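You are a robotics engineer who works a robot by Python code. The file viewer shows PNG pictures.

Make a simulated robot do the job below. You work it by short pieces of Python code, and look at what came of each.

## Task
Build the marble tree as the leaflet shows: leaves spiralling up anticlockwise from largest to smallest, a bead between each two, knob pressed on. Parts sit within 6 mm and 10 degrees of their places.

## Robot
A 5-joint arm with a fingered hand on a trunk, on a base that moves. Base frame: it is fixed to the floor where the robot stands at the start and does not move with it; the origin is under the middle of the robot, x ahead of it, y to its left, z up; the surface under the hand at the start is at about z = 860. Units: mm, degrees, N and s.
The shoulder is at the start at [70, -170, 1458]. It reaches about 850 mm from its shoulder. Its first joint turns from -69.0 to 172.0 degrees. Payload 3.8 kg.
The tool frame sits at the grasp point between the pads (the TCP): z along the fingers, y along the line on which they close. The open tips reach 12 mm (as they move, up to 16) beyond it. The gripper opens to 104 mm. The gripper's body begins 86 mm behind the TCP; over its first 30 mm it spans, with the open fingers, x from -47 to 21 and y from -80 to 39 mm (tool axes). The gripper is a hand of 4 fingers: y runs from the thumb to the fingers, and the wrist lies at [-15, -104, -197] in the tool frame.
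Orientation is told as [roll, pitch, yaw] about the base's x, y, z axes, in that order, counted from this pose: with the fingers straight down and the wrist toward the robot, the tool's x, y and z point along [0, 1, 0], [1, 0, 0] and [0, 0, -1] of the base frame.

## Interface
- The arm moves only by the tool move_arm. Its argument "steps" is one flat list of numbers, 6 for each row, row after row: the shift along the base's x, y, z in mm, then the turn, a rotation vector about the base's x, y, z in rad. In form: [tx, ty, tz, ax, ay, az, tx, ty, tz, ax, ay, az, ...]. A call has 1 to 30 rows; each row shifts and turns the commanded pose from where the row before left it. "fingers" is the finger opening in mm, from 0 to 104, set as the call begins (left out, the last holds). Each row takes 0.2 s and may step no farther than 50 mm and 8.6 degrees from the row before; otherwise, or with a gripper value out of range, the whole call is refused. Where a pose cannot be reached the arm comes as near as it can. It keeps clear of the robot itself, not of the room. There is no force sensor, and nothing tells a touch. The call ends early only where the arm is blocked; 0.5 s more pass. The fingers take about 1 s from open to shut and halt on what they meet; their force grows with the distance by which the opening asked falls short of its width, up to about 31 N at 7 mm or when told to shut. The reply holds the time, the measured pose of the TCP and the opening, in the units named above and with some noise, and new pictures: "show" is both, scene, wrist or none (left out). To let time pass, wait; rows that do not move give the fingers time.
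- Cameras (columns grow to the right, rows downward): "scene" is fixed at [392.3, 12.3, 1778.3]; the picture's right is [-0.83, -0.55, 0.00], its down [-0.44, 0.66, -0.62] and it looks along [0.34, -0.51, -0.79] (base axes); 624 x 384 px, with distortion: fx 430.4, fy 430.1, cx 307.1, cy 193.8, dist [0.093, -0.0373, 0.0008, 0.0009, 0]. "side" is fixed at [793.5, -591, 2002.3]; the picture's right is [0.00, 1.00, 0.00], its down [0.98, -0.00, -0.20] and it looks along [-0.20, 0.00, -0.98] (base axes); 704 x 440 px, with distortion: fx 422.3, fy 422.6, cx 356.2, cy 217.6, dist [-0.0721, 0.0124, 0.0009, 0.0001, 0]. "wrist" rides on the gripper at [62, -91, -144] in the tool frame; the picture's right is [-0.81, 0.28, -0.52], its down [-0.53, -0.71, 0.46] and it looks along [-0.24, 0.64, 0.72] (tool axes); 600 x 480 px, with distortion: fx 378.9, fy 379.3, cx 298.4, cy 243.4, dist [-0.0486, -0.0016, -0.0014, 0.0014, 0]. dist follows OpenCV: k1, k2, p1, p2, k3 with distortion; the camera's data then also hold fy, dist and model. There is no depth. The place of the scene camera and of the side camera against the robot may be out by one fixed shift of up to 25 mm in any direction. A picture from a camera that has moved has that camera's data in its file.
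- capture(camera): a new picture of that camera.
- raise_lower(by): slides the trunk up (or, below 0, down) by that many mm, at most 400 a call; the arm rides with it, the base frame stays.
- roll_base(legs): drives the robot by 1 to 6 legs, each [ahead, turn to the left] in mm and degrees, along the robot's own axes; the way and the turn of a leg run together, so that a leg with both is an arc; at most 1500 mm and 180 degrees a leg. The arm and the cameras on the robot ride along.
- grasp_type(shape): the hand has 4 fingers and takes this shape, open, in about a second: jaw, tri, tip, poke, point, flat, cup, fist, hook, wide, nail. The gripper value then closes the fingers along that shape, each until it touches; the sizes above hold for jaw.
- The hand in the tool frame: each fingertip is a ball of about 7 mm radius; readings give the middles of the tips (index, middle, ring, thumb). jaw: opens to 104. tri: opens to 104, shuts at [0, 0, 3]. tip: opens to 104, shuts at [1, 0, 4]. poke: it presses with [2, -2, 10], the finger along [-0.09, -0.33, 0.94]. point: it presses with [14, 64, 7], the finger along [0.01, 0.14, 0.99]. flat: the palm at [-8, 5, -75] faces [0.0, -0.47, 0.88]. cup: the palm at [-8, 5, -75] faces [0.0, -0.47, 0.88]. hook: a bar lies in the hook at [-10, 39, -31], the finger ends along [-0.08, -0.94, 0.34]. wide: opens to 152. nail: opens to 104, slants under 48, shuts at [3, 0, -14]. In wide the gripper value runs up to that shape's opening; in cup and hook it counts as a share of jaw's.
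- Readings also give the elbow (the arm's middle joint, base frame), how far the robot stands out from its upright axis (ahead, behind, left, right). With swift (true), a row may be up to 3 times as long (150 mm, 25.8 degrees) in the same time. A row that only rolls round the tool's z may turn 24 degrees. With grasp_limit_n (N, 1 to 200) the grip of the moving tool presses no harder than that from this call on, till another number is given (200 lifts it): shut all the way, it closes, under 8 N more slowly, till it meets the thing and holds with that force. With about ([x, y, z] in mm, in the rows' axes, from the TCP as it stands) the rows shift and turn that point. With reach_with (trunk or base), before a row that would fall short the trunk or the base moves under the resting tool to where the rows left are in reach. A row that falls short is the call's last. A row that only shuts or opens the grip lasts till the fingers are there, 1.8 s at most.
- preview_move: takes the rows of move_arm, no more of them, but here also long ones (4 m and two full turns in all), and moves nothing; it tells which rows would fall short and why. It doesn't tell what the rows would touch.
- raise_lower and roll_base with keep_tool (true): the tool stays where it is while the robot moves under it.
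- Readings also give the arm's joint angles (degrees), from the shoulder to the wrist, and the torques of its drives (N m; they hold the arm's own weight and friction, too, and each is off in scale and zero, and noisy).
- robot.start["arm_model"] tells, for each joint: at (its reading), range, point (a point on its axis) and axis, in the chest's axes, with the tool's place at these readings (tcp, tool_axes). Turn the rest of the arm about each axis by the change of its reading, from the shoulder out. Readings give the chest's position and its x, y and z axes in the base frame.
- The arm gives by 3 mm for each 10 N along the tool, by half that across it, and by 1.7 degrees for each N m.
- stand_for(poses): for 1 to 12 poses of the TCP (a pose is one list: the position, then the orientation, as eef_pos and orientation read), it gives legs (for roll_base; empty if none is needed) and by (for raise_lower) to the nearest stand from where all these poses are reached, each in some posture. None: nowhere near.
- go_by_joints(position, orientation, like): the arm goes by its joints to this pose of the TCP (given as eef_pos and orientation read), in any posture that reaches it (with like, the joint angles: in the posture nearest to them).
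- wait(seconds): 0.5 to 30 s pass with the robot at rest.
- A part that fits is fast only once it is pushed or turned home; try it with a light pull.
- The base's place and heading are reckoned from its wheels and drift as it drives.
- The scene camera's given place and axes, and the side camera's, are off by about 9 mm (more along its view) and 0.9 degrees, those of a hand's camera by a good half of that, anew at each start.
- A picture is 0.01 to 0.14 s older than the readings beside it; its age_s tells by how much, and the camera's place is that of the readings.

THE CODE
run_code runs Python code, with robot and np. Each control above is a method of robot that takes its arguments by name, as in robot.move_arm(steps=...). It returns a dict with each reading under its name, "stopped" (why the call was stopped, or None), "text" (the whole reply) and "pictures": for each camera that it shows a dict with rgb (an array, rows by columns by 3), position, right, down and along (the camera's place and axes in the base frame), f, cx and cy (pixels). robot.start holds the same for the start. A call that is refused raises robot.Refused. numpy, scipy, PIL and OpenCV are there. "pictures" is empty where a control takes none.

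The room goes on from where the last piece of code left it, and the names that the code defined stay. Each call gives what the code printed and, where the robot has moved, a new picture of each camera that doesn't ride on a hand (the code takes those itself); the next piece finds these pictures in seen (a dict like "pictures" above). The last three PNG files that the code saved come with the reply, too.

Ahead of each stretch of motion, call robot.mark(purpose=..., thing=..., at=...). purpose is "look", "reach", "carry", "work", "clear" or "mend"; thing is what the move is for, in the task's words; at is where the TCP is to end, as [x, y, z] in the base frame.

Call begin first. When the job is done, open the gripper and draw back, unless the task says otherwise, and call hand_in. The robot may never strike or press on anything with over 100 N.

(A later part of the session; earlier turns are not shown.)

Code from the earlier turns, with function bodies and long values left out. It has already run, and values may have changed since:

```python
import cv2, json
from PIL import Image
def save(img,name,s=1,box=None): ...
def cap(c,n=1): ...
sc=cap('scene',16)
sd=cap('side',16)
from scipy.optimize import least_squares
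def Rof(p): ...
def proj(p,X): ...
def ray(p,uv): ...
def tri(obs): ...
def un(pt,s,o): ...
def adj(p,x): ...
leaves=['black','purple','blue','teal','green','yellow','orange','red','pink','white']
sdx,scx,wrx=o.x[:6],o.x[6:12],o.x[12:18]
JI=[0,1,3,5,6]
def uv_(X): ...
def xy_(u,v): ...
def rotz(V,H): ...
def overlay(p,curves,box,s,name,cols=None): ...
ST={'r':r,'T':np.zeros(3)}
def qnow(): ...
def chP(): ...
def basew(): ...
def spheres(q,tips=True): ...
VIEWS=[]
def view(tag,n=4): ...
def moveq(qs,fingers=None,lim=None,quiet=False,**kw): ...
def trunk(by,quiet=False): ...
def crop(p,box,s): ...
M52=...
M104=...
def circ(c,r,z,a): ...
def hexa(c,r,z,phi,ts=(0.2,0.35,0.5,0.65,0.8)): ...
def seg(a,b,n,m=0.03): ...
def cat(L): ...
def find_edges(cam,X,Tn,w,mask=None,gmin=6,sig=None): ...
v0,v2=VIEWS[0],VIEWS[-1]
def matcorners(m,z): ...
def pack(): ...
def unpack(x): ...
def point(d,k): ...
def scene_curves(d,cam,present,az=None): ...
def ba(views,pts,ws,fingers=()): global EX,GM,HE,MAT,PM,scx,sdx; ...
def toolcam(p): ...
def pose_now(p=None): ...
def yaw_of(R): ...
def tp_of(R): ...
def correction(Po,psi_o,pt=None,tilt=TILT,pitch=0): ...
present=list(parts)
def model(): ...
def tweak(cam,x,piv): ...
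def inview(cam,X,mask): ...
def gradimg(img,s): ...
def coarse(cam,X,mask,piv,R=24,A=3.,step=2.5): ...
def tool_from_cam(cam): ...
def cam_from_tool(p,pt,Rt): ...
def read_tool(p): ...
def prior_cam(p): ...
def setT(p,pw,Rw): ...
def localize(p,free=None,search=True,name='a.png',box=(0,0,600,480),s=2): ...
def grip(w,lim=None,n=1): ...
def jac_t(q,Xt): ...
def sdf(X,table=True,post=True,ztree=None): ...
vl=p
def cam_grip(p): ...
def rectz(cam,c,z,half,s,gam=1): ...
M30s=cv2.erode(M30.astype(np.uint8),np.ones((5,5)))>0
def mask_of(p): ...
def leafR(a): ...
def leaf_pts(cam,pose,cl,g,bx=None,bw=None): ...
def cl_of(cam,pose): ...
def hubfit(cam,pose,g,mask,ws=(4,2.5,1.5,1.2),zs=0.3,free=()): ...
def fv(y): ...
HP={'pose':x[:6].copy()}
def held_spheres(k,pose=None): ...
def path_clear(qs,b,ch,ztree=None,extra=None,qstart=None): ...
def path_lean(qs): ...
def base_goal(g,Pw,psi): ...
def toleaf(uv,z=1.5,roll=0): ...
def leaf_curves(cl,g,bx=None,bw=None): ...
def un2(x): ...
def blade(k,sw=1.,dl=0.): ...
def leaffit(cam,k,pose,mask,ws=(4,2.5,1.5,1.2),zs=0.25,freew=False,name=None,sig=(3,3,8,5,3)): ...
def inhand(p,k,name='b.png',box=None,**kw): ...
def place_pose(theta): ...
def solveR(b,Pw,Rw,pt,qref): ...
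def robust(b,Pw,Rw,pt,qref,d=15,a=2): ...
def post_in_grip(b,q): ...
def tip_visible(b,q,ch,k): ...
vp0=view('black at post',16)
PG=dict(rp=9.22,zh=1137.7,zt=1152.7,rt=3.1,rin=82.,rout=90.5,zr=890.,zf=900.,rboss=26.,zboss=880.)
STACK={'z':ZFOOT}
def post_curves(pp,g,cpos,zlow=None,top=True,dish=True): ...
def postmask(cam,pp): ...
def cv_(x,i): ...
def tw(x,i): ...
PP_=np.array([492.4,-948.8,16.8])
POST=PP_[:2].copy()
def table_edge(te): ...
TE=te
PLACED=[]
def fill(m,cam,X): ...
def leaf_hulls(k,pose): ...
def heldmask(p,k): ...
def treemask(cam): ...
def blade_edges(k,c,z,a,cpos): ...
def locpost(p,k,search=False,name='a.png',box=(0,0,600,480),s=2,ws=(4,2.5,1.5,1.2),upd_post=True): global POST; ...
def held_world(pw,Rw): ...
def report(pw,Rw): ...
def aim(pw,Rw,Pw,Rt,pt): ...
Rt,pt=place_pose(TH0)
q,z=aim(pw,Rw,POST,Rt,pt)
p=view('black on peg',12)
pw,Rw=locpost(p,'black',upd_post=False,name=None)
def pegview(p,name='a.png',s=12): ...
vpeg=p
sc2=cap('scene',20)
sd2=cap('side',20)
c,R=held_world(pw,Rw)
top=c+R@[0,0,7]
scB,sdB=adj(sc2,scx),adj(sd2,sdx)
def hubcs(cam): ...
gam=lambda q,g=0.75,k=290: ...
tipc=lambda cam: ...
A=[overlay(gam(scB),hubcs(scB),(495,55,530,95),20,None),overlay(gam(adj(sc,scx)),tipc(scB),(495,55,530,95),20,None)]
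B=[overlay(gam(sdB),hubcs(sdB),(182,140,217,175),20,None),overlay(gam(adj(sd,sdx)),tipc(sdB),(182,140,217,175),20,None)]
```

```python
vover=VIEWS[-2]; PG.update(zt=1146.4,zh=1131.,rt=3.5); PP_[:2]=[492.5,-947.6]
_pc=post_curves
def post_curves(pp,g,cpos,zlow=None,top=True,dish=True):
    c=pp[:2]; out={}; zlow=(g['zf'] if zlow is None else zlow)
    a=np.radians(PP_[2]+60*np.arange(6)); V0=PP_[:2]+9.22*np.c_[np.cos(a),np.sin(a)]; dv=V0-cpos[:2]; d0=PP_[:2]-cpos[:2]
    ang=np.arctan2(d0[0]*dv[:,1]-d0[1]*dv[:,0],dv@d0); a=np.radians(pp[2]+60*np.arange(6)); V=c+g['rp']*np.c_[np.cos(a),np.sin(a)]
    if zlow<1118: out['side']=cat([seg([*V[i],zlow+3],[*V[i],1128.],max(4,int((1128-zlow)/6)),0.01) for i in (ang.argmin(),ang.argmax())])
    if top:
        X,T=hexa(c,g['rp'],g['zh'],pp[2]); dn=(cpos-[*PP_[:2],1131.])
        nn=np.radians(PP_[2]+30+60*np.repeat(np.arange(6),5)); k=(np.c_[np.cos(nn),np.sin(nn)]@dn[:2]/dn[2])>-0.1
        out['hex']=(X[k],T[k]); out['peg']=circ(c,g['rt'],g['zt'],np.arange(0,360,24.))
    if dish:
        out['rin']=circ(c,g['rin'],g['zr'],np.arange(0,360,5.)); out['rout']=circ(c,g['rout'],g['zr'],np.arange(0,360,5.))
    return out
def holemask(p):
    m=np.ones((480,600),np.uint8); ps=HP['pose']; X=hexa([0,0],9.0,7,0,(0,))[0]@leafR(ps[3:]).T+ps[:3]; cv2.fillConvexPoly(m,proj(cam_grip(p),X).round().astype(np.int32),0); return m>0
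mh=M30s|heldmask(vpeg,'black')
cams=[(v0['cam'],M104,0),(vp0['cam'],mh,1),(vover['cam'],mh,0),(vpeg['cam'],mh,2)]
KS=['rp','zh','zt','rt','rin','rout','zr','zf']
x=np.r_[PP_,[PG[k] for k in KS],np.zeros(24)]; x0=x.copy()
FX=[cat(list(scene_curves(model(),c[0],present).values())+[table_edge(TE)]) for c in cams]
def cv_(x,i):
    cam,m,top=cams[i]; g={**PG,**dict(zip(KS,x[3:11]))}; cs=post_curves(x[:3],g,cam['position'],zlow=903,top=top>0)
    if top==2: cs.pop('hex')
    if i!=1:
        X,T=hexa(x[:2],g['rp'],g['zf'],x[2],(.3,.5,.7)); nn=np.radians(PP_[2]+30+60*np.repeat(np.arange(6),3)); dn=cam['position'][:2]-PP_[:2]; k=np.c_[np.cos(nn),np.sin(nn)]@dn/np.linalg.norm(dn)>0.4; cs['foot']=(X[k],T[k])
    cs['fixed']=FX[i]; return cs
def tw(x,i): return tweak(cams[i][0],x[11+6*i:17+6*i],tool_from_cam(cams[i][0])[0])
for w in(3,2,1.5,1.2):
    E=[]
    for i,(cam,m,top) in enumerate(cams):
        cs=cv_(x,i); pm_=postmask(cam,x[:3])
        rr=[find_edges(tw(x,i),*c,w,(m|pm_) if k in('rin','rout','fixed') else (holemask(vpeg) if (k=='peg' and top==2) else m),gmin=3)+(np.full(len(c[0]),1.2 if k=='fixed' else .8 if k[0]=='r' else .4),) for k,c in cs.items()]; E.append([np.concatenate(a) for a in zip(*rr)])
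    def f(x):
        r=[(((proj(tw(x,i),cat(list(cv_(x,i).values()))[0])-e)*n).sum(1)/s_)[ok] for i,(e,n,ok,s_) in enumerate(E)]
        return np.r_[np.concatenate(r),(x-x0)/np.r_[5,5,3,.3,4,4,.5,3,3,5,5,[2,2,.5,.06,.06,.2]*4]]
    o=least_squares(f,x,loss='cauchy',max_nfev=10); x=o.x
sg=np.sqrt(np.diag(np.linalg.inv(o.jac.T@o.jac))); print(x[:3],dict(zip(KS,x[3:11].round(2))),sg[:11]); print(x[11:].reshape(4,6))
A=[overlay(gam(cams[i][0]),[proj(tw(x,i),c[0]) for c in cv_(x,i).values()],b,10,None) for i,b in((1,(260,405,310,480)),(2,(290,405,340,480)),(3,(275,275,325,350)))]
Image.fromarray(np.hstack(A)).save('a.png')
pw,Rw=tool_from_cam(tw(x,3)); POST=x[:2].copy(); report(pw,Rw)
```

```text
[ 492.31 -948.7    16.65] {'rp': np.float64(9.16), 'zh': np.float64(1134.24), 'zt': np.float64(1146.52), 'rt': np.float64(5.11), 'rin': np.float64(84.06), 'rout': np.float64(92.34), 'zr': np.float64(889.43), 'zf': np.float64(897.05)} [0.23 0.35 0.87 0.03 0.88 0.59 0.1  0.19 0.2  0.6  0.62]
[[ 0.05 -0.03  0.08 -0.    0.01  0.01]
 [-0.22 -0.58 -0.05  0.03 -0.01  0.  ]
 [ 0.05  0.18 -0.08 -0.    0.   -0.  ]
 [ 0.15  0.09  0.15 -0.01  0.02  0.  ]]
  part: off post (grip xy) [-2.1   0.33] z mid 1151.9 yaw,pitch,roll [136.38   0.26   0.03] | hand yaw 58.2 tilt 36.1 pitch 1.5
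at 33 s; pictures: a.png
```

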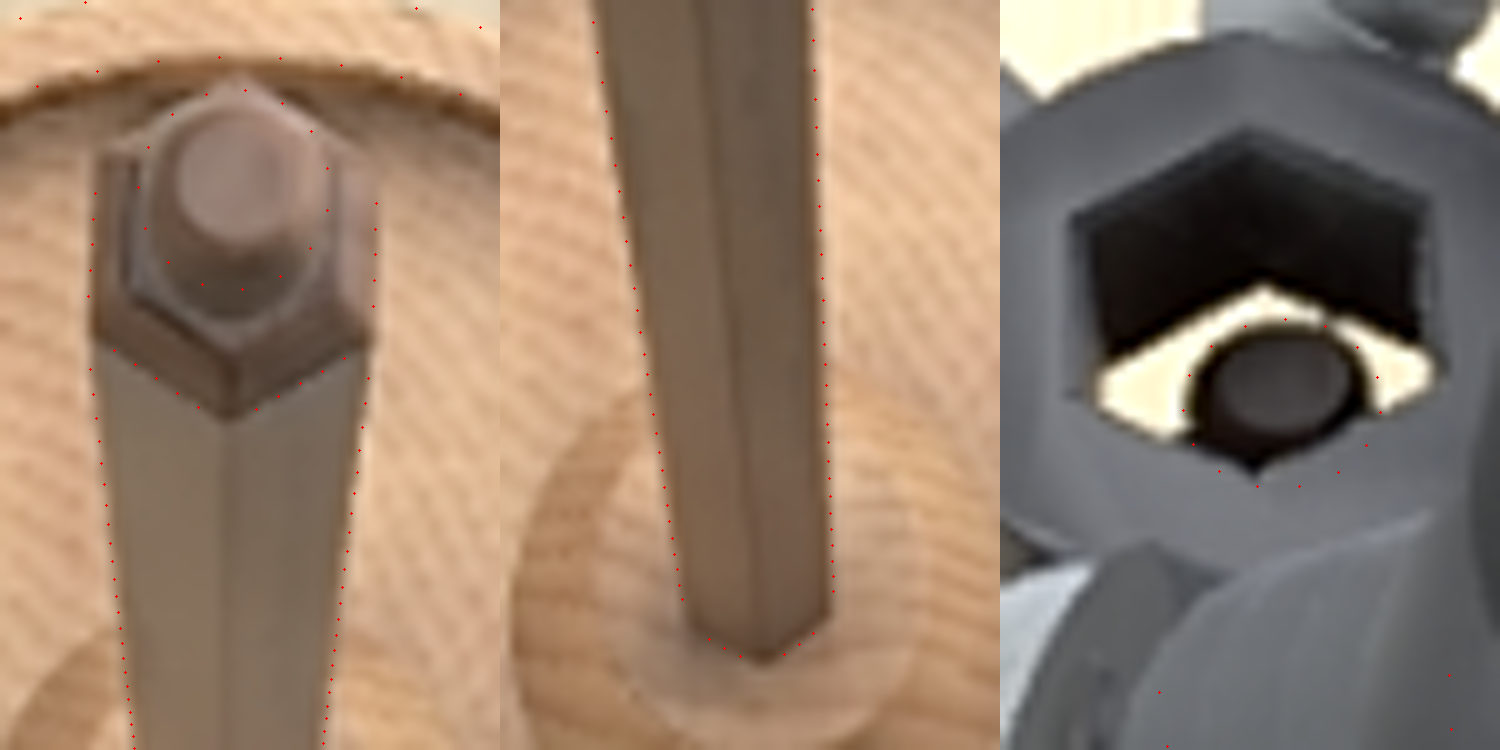

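```python
PP_[:]=[492.35,-948.45,16.7]; POST=PP_[:2].copy(); PG.update(rp=9.18,zh=1134.,zt=1146.3,rt=5.05,rin=84.,rout=92.3,zr=889.4,zf=897.); ZTIP=1148.; ZFOOT=897.; STACK['z']=897.; TH0=PP_[2]+120
def zseat(n): return ZFOOT+(n//2)*25.+(14 if n%2 else 0)
def pegfit(p,pw,Rw,name='a.png'):
    """offset of the held part from the peg, from the peg's outline seen through the hole (height from the readings)"""
    cam=p['cam']; az=np.degrees(np.arctan2(*(cam['position'][:2]-POST)[::-1])); c=POST.copy(); m=holemask(p) if pw[2]<1156 and HP['k'] in leaves else (beadhole(p) if pw[2]<1156 else mask_of(p))
    cv=lambda c:circ(c,PG['rt'],PG['zt'],az+180+np.linspace(-95,95,25))
    for w in(3,2,1.3):
        e,n,ok=find_edges(cam,*cv(c),w,m,gmin=4); o=least_squares(lambda c:np.r_[(((proj(cam,cv(c)[0])-e)*n).sum(1)/.4)[ok],(c-POST)/2],c,loss='cauchy'); c=o.x
    h,R=held_world(pw,Rw); print('  peg: n',ok.sum(),'part off peg (grip xy)',rotz(h[:2]-c,-yaw_of(Rw)))
    if name: overlay(gam(p,.65),[proj(cam,cv(c)[0])],(265,265,335,345),10,name)
    return c
HP['k']='black'
Rt,pt=place_pose(TH0); q,z=aim(pw,Rw,POST,Rt,pt); print(q,z)
moveq([q],nmin=2)
p=view('black on peg2',12); inhand(p,'black',name=None); pw,Rw=locpost(p,'black',upd_post=False,name=None); pegfit(p,pw,Rw)
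```

```text
[-44.22  84.57  29.72  81.44 115.72] 1158.981448187661
t 33.4 stopped None tcp [519.1, -923.7, 1161.1] [36.6, -1.7, 60.2] w 26.7 q [-44.   84.4  29.8  81.2 116. ] chest [-190.3, -950.9, 1450.7] H 70.42
in hand [-0.68 -2.45  0.04 78.04  6.49  0.4 ] med 0.11
locpost [-0.68  0.26  0.61  0.02 -0.09 -0.02 -0.1  -0.2  -0.06] n [('post', 62), ('rim', 57), ('fixed', 751)] med 0.15 T [ 4.51 -7.79 -1.87] post [ 492.35 -948.45   16.7 ]
  part: off post (grip xy) [ 0.35 -0.06] z mid 1158.3 yaw,pitch,roll [136.36  -0.24   0.05] | hand yaw 58.2 tilt 36.5 pitch 1.7
  peg: n 15 part off peg (grip xy) [ 0.85 -0.33]
at 33 s; pictures: scene, side, a.png
```

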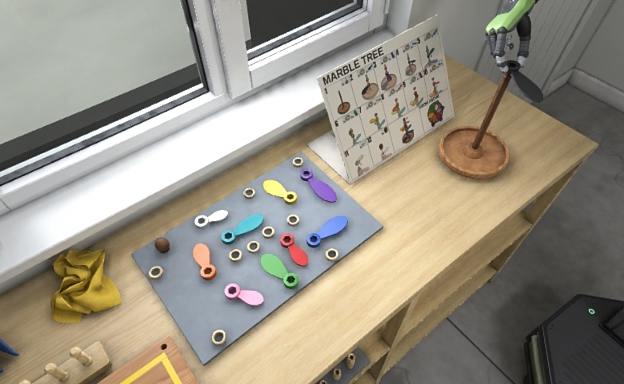

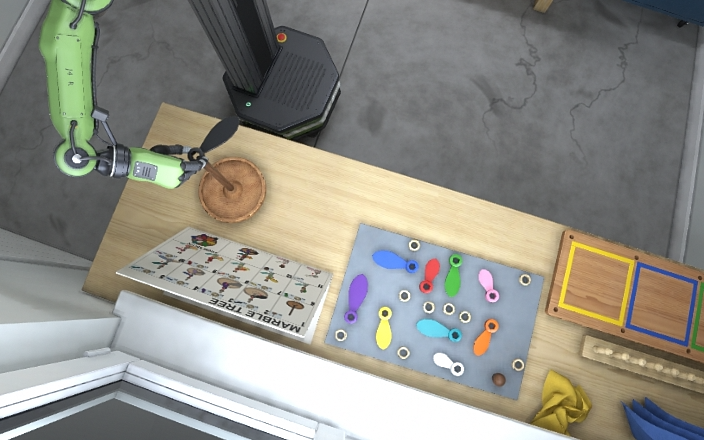

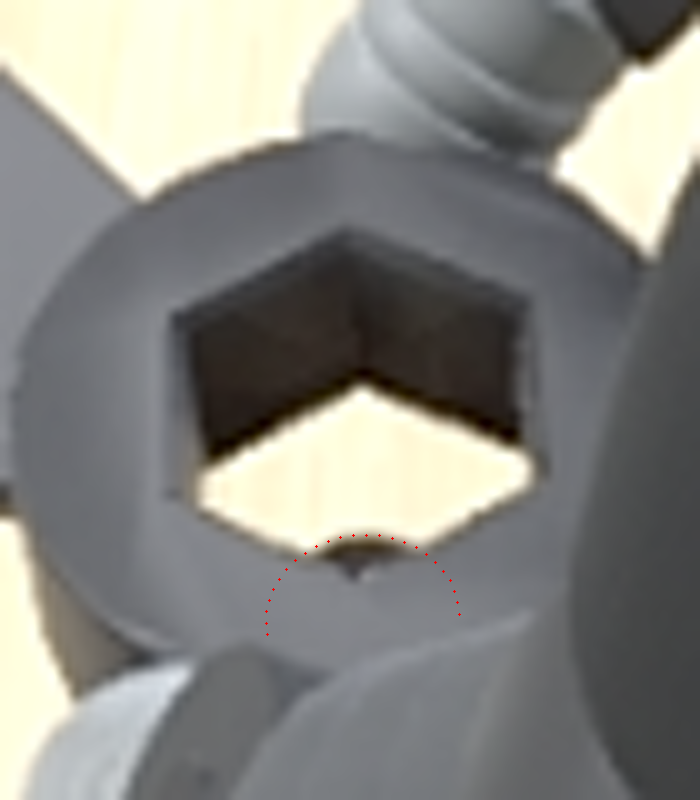

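```python
c,R=held_world(pw,Rw); tq0=np.array(ST['r']['joint torques'])[JI]
r=trunk(1135.5-c[2]); print(tq0,np.array(r['joint torques'])[JI])
p=view('black on hex',10); inhand(p,'black',name=None); pw,Rw=locpost(p,'black',upd_post=False,name=None); pegfit(p,pw,Rw)
```

```text
t 34.4 stopped None tcp [518.8, -923.4, 1138.8] [36.5, -1.6, 60.0] w 26.7 q [-44.   84.3  30.   80.9 115.8] chest [-191.6, -951.5, 1430.2] H 70.43
[ 2.25 13.9  -2.38  0.53  0.24] [ 1.45 13.07 -2.27  0.42  0.17]
in hand [-0.25 -2.12  0.2  76.23  7.27  1.71] med 0.15
locpost [ 0.82 -0.44  0.33  0.06 -0.12 -0.01 -0.11 -0.11 -0.04] n [('post', 54), ('rim', 56), ('fixed', 781)] med 0.17 T [ 5.44 -8.17 -1.88] post [ 492.35 -948.45   16.7 ]
  part: off post (grip xy) [0.53 0.46] z mid 1136.0 yaw,pitch,roll [134.44   0.59   1.5 ] | hand yaw 58.1 tilt 36.4 pitch 1.8
  peg: n 25 part off peg (grip xy) [0.72 0.34]
at 34 s; pictures: scene, side, a.png
```

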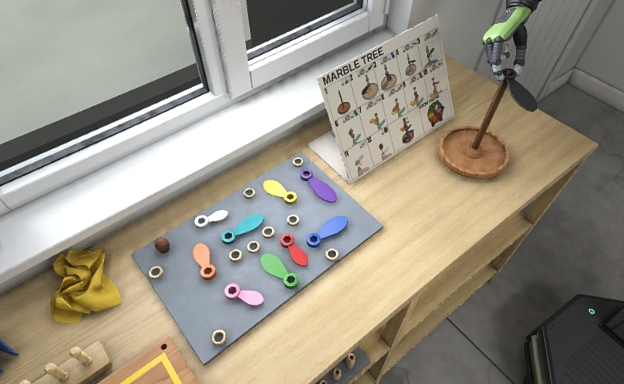

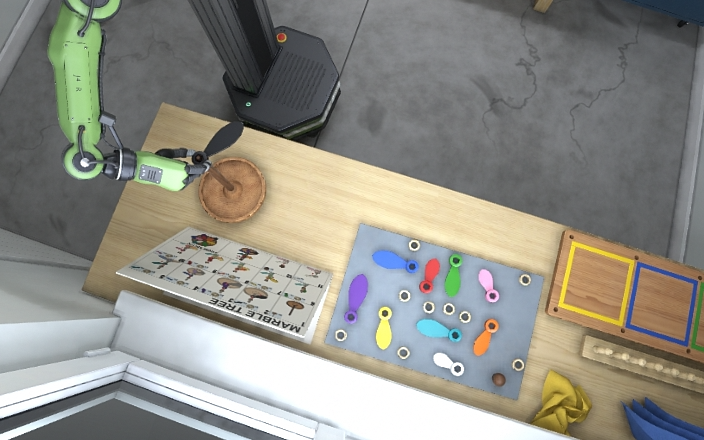

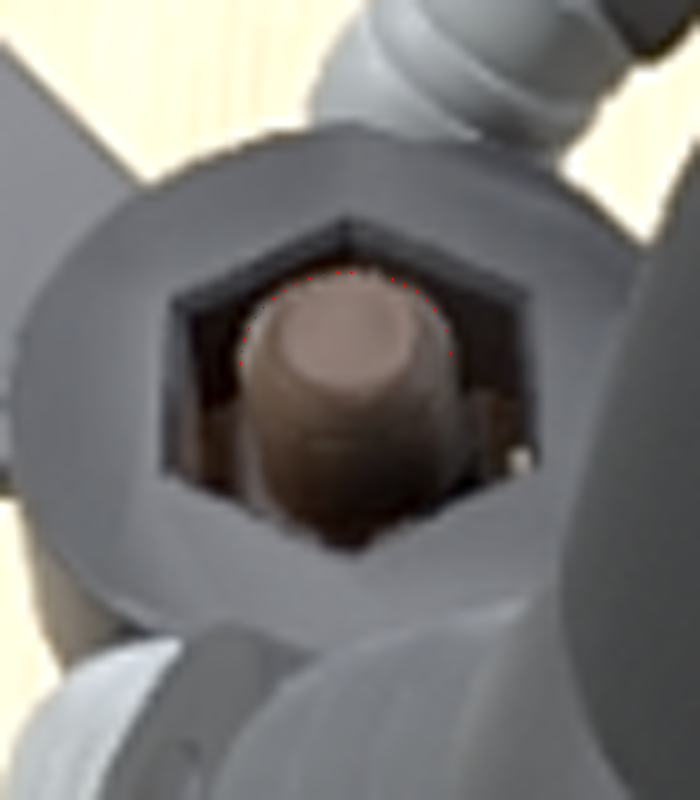

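```python
a,b=VIEWS[-2],VIEWS[-1]
def diffimg(a,b,box,s):
    ga=crop(gam(a,.7),box,s).mean(2); gb=crop(gam(b,.7),box,s).mean(2); return np.dstack([ga,gb,gb]).astype(np.uint8)
Image.fromarray(diffimg(a,b,(110,210,350,390),6)).save('a.png')
inhand(b,'black',name='b.png')
```

```text
in hand [-0.33 -2.15  0.32 76.19  7.29  1.87] med 0.14
at 34 s; pictures: a.png, b.png
```

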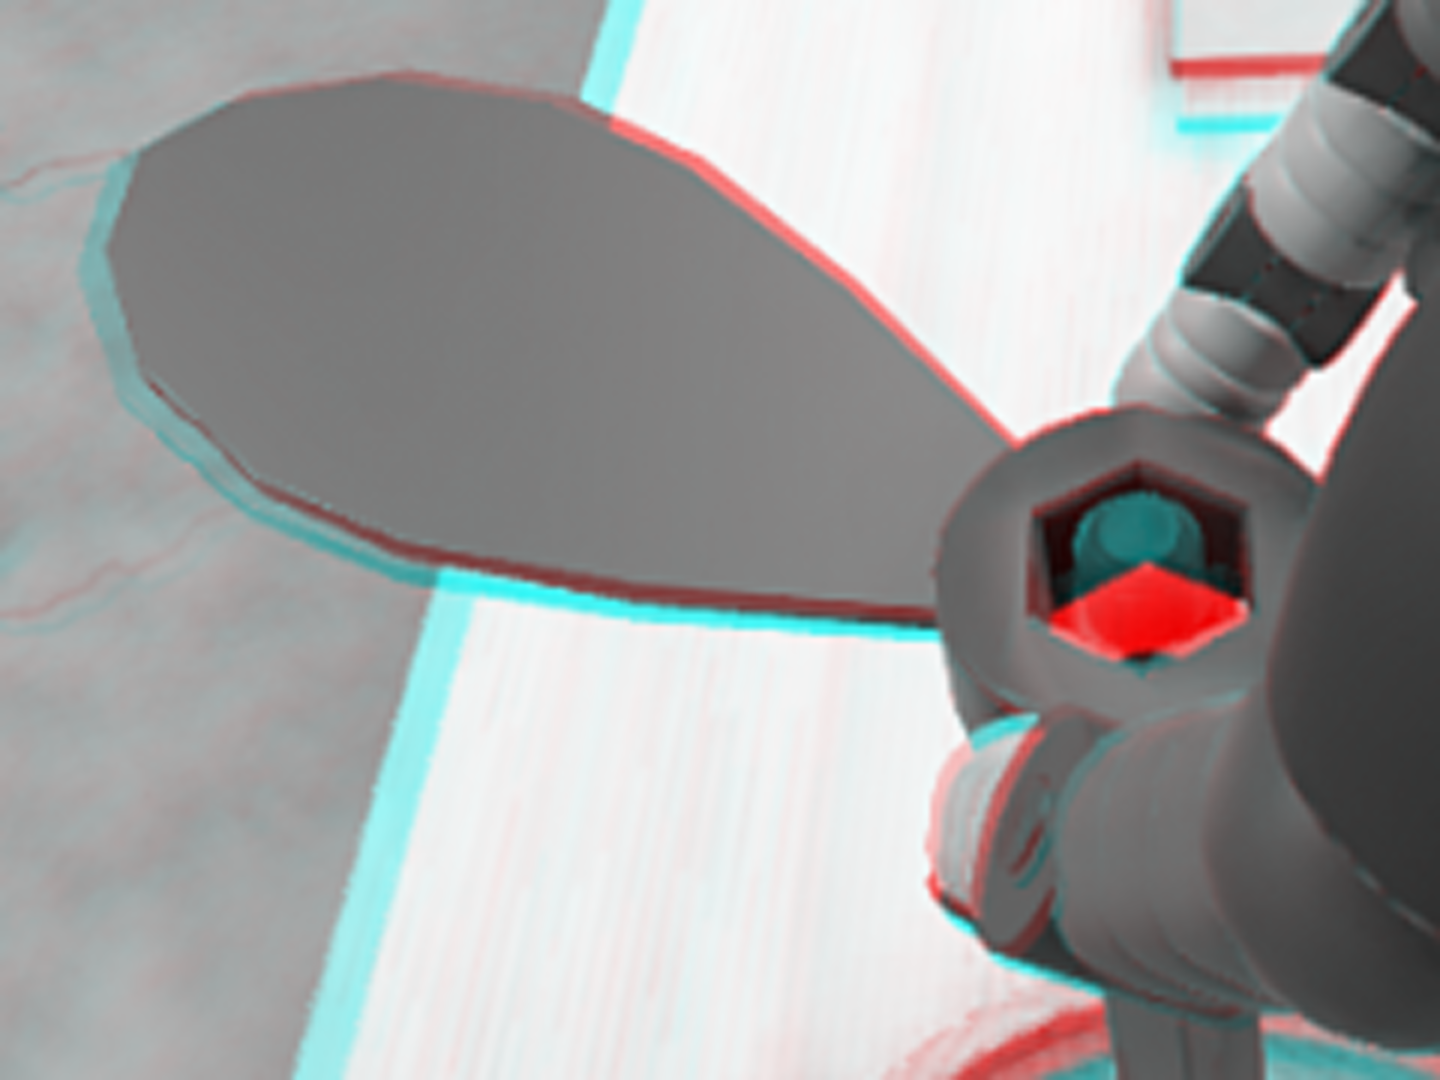

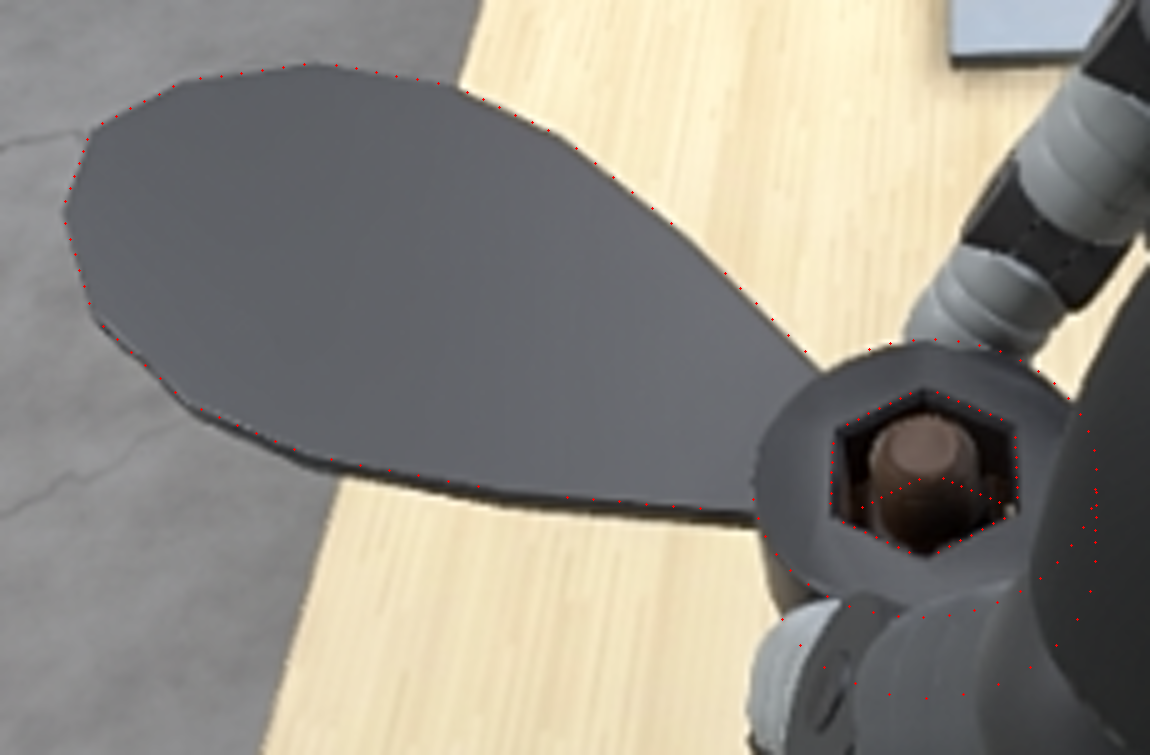

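```python
c,R=held_world(pw,Rw)
X,rr=spheres(qnow(),tips=False); b=basew()
for dz in(0,-120,-232): 
    dd=sdf(rotz(X,b[2])+np.r_[b[:2],chP()[2]+dz],table=False)-rr; print(dz,dd.round())
r=trunk(-70); print(np.array(r['joint torques'])[JI])
p=view('black sliding',8); inhand(p,'black',name=None); pw,Rw=locpost(p,'black',upd_post=False,name='a.png')
```

```text
0 [ 26.  43.  59.  26.  40.  55.  13.  26.  34.  42.  61.  52.  64.  94. 130. 151. 157. 146. 153. 179. 221. 272. 272. 323. 384. 452. 525.]
-120 [ 24.  33.  24.  25.  33.  35.  10.  26.  27.  40.  49.  26.  34.  60.  87. 100.  80.  96.  85. 105. 147. 201. 201. 259. 327. 401. 477.]
-232 [ 24.  33.  24.  25.  33.  35.  10.  26.  27.  40.  49.  26.  34.  60.  81.  74.  74.  69.  79.  91. 125. 174. 174. 233. 302. 377. 455.]
t 35.8 stopped None tcp [518.3, -924.4, 1069.3] [36.7, -1.7, 60.2] w 27.5 q [-44.   84.4  29.8  81.3 115.9] chest [-191.4, -950.5, 1359.0] H 70.43
[ 2.38 13.68 -2.67  0.2   0.19]
in hand [-0.66 -2.73  0.4  77.14  7.3   0.95] med 0.12
locpost [-0.34  0.53 -0.24  0.02 -0.07 -0.    0.05 -0.24 -0.03] n [('post', 36), ('rim', 51), ('fixed', 910)] med 0.19 T [ 5.13 -7.63 -1.88] post [ 492.35 -948.45   16.7 ]
  part: off post (grip xy) [ 0.07 -0.1 ] z mid 1066.1 yaw,pitch,roll [135.51   0.5    0.72] | hand yaw 58.3 tilt 36.6 pitch 1.7
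at 36 s; pictures: scene, side, a.png
```

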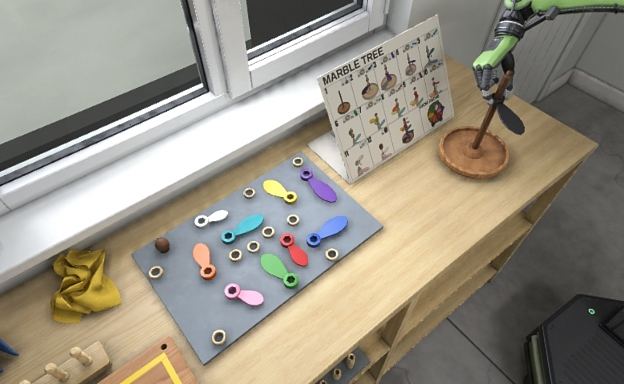

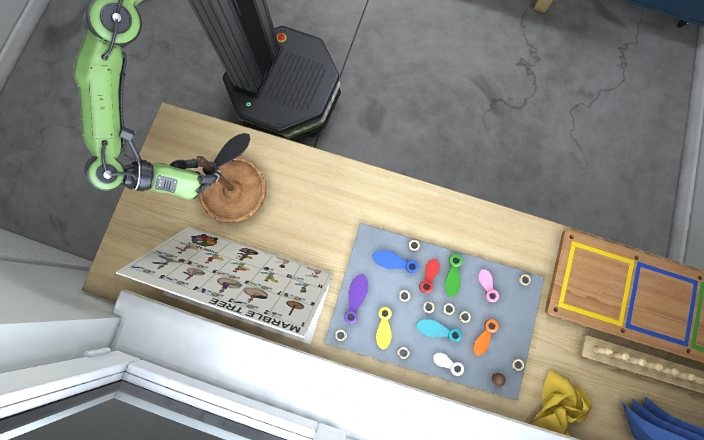

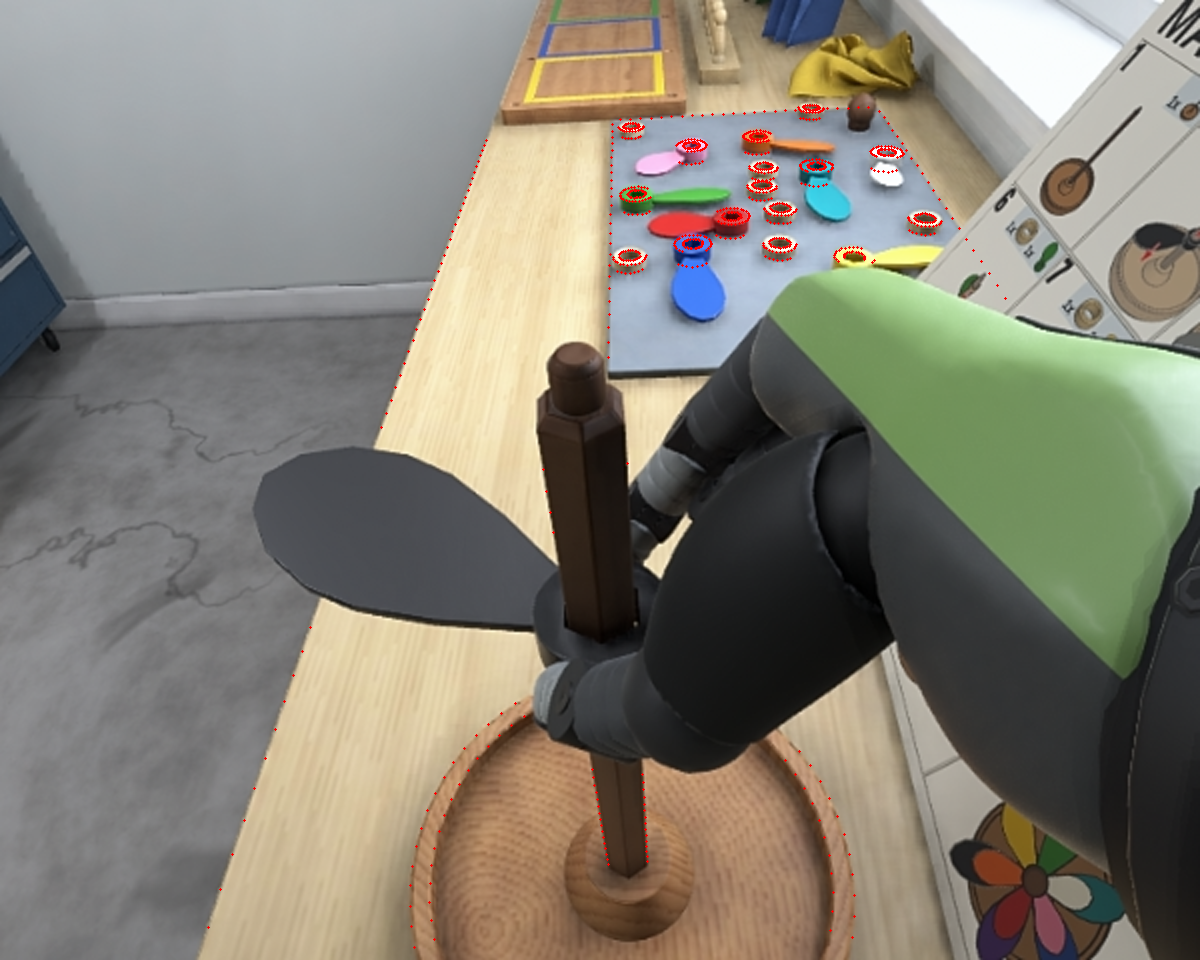

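```python
c,R=held_world(pw,Rw)
r=trunk(905.2-c[2]); print(np.array(r['joint torques'])[JI])
p=view('black seated',8); inhand(p,'black',name=None)
def nearpost(cam):
    return cam
_postmask=postmask
def postmask(cam,pp):
    m=np.zeros(cam['rgb'].shape[:2],np.uint8); zs=np.linspace(893,1149,17); q=dict(cam); q['dist']=np.zeros(5); A=Rof(cam)[2]
    for a,b in zip(zs,zs[1:]):
        X=np.r_[circ(pp,10.5,a,np.arange(0,360,30))[0],circ(pp,10.5,b,np.arange(0,360,30))[0]]
        if ((X-cam['position'])@A).min()>25: cv2.fillConvexPoly(m,cv2.convexHull(np.clip(proj(q,X),-3000,3000).astype(np.int32)),1)
    return cv2.dilate(m,np.ones((9,9)))>0
pw,Rw=locpost(p,'black',upd_post=False,name='a.png')
sc2=cap('scene',10); save(gam(sc2,.85,270)['rgb'],'b.png',8,(430,85,545,195))
```

```text
t 38.2 stopped None tcp [517.9, -924.1, 908.2] [36.5, -1.6, 60.0] w 26.9 q [-44.   84.3  30.   80.9 115.8] chest [-190.8, -951.9, 1198.6] H 70.42
[ 1.49 13.36 -2.36  0.35  0.15]
in hand [-0.64 -2.57  0.48 79.16  6.67 -0.17] med 0.11
locpost [ 0.18 -0.04 -0.35  0.03 -0.03  0.06  0.2  -0.22  0.02] n [('post', 29), ('rim', 41), ('fixed', 470)] med 0.26 T [ 4.4  -8.14 -1.83] post [ 492.35 -948.45   16.7 ]
  part: off post (grip xy) [ 0.14 -0.43] z mid 904.7 yaw,pitch,roll [137.4   -0.03  -0.63] | hand yaw 58.2 tilt 36.5 pitch 1.7
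at 38 s; pictures: scene, side, a.png, b.png
```

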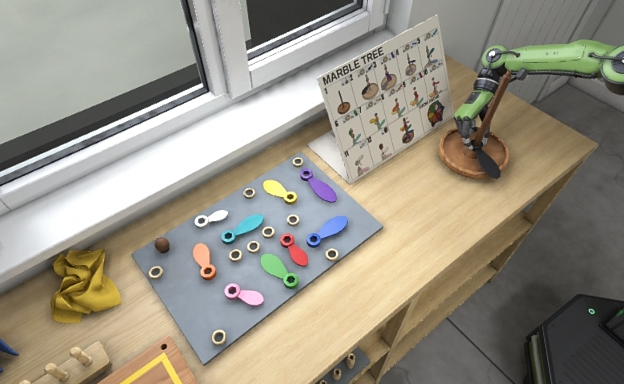

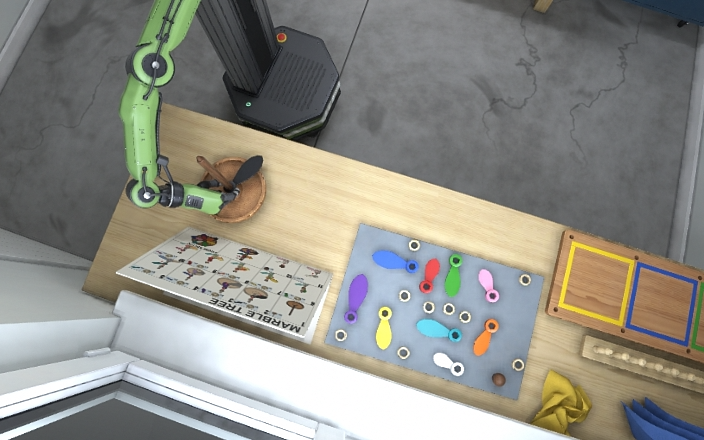

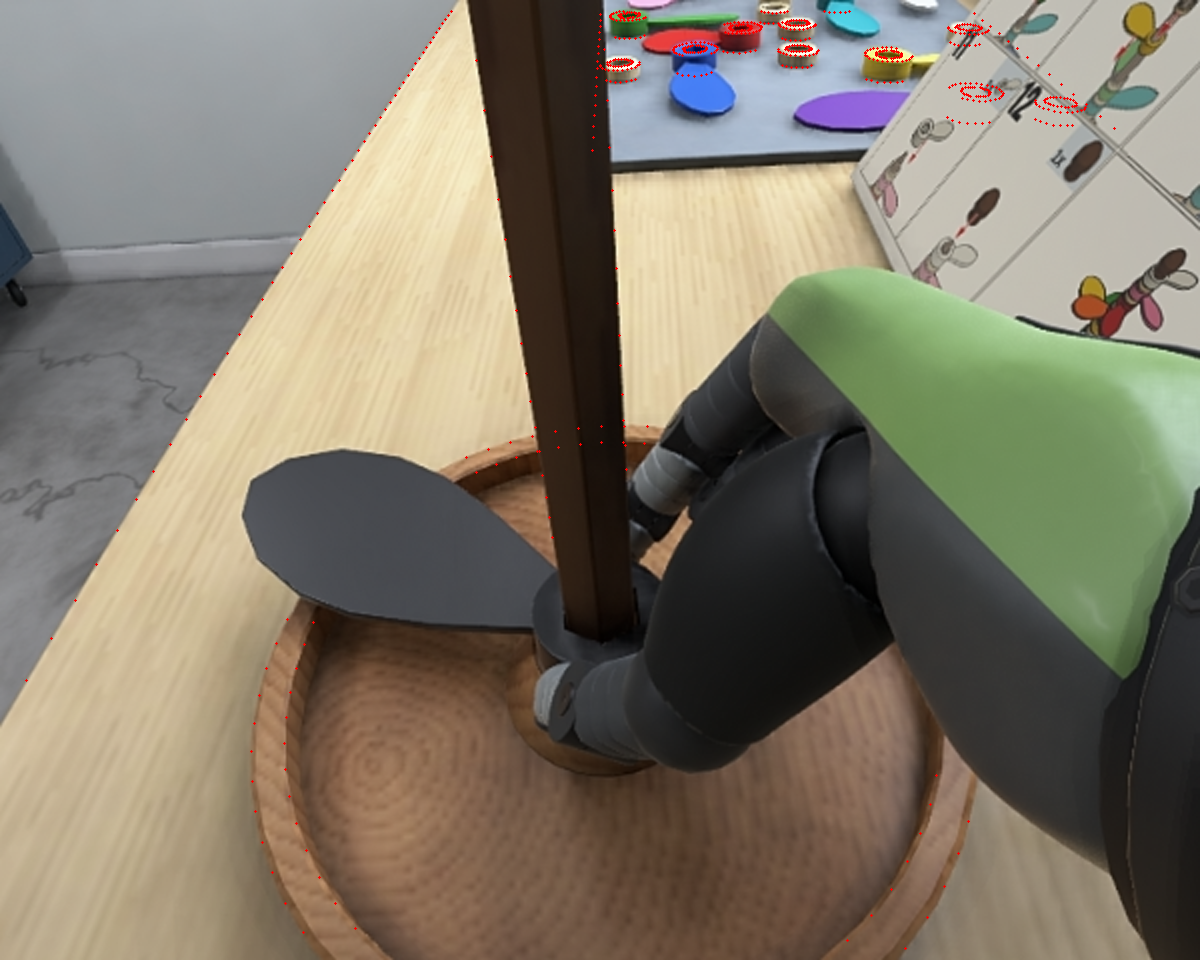

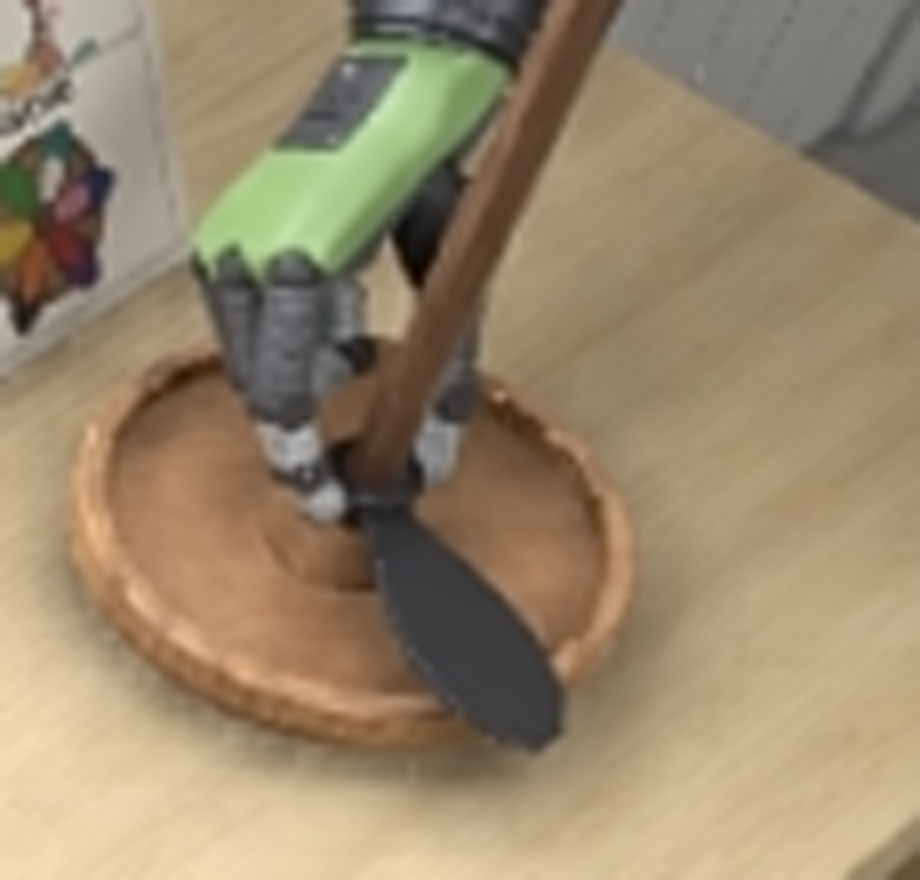

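```python
robot.mark(purpose="clear",thing="largest leaf (black)",at=[492,-948,1180])
grip(48)
p=view('black released',8); x_,m,X=leaffit(cam_grip(p),'black',HP['pose'],M52,zs=2); print(x_,m)
HP['pose']=x_; report(pw,Rw)
PLACED.append(('black',897.,TH0)); STACK['z']=911.
r=trunk(1180-905.)
p=view('black after',8); pw,Rw=locpost(p,None,name='a.png')
def placedfit(p,n,name=None):
    k,z,a=PLACED[n]; cam=p['cam']; x_,m,X=leaffit(cam,k,np.r_[POST,z+7,a,1,0],mask_of(p)|postmask(cam,PP_),zs=5,sig=(.4,.4,4,2,1.5)); print('placed',k,'z mid %.1f (due %.1f) yaw %.1f (due %.1f) pitch %.1f roll %.1f med %.2f'%(x_[2],z+7,x_[3],a,x_[4],x_[5],m))
placedfit(p,0)
```

```text
t 39.7 stopped None tcp [517.9, -924.3, 908.0] [36.5, -1.6, 60.0] w 46.3 q [-44.   84.3  29.9  80.9 115.8] chest [-190.8, -951.8, 1198.5] H 70.43
tips [0.3, 31.0, 3.8] [0.1, -31.9, 3.6] tq [2.02, 13.49, 1.01, -2.39, 0.22, 0.49, 0.21]
[-2.55 -2.48  3.66 78.33 10.37  2.88] 0.1800353776418506
  part: off post (grip xy) [-1.85 -0.71] z mid 907.8 yaw,pitch,roll [136.55   3.66   2.52] | hand yaw 58.2 tilt 36.5 pitch 1.7
t 43.4 stopped None tcp [518.8, -922.7, 1181.2] [36.8, -1.6, 60.1] w 46.3 q [-44.   84.3  30.   81.1 115.8] chest [-190.6, -952.3, 1473.0] H 70.42
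locpost [ 0.28 -0.84  0.44 -0.   -0.05 -0.05  0.31 -0.08  1.35] n [('post', 47), ('rim', 29), ('fixed', 714), ('leaf', 37)] med 0.18 T [ 5.43 -8.6  -1.87] post [ 492.66 -948.53   18.05]
placed black z mid 906.0 (due 904.0) yaw 137.4 (due 136.7) pitch 3.8 roll 0.1 med 0.12
at 43 s; pictures: scene, side, a.png
```

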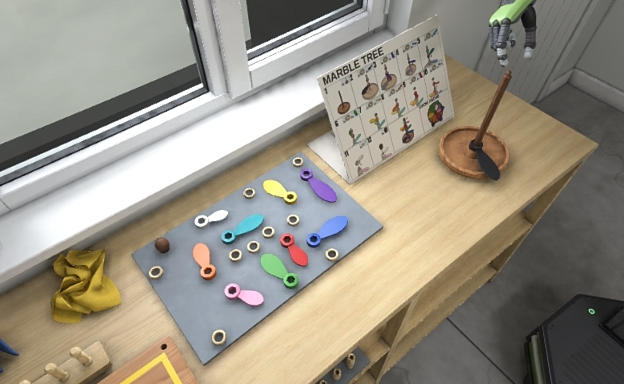

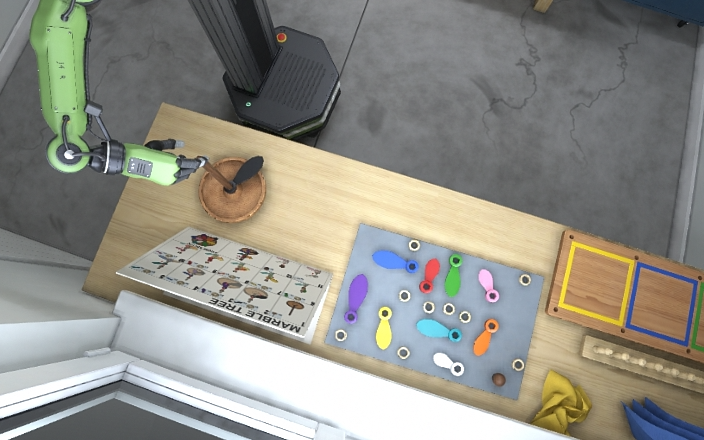

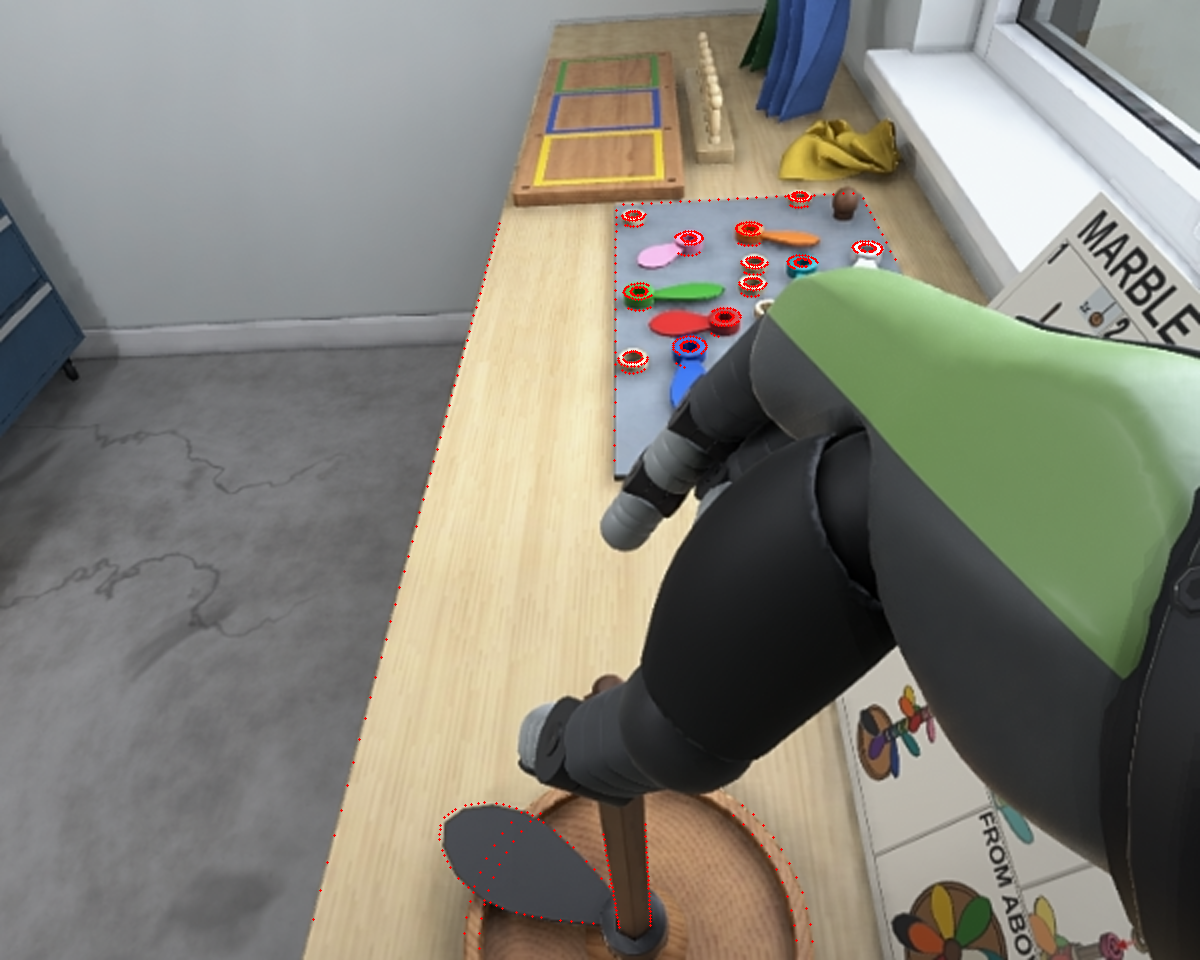

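```python
PP_[:]=[492.4,-948.45,16.7]; POST=PP_[:2].copy(); vaft=p
def line_obs(obs):
    def f(t):
        r=[]
        for cam,pts in obs:
            for uv in pts:
                d=ray(cam,uv)[0]; o=uv_(cam['position'])[0]; du=uv_(d)[0]; s=(t[2]-o[2])/du[2]; X=o+s*du; r.append((X[0]-t[0]-t[1]*X[1])*abs(du[2])/np.hypot(du[0],du[2]))
        return np.array(r)
    o=least_squares(f,[1070,0.01,980]); return o.x,o.fun.round(1)
H2=lambda L:[un(v,2,(0,0)) for v in L]
print(line_obs([(vl['cam'],H2([(0,181),(200,90),(390,0)])),(v2['cam'],H2([(0,90),(215,0)])),(scB,H2([(0,560),(300,388),(600,228)])),(vp0['cam'],H2([(899,62),(945,200),(985,305)]))]))
ims=[]
for v in (vl,v2,vaft):
    cs=[proj(v['cam'],seg(np.r_[xy_(u-6,-700),z],np.r_[xy_(u+4,400),z],60)[0]) for u,z in((1070,980),(1070,950),(1135,863))]
    ims.append(overlay(gam(v,1.6,250),cs,(0,0,300,220) if v is not vaft else (300,0,600,220),2,None,cols=[(255,0,0),(0,0,255),(0,160,0)]))
Image.fromarray(np.hstack(ims)).save('a.png')
```

```text
(array([1079.01,    0.02,  981.44]), array([  2.2,  -1.9,  -3.9,   1.3,  -0.9,  -1.6,  11.7,  12.5,   3. , -10.4, -12.6]))
at 43 s; pictures: a.png
```

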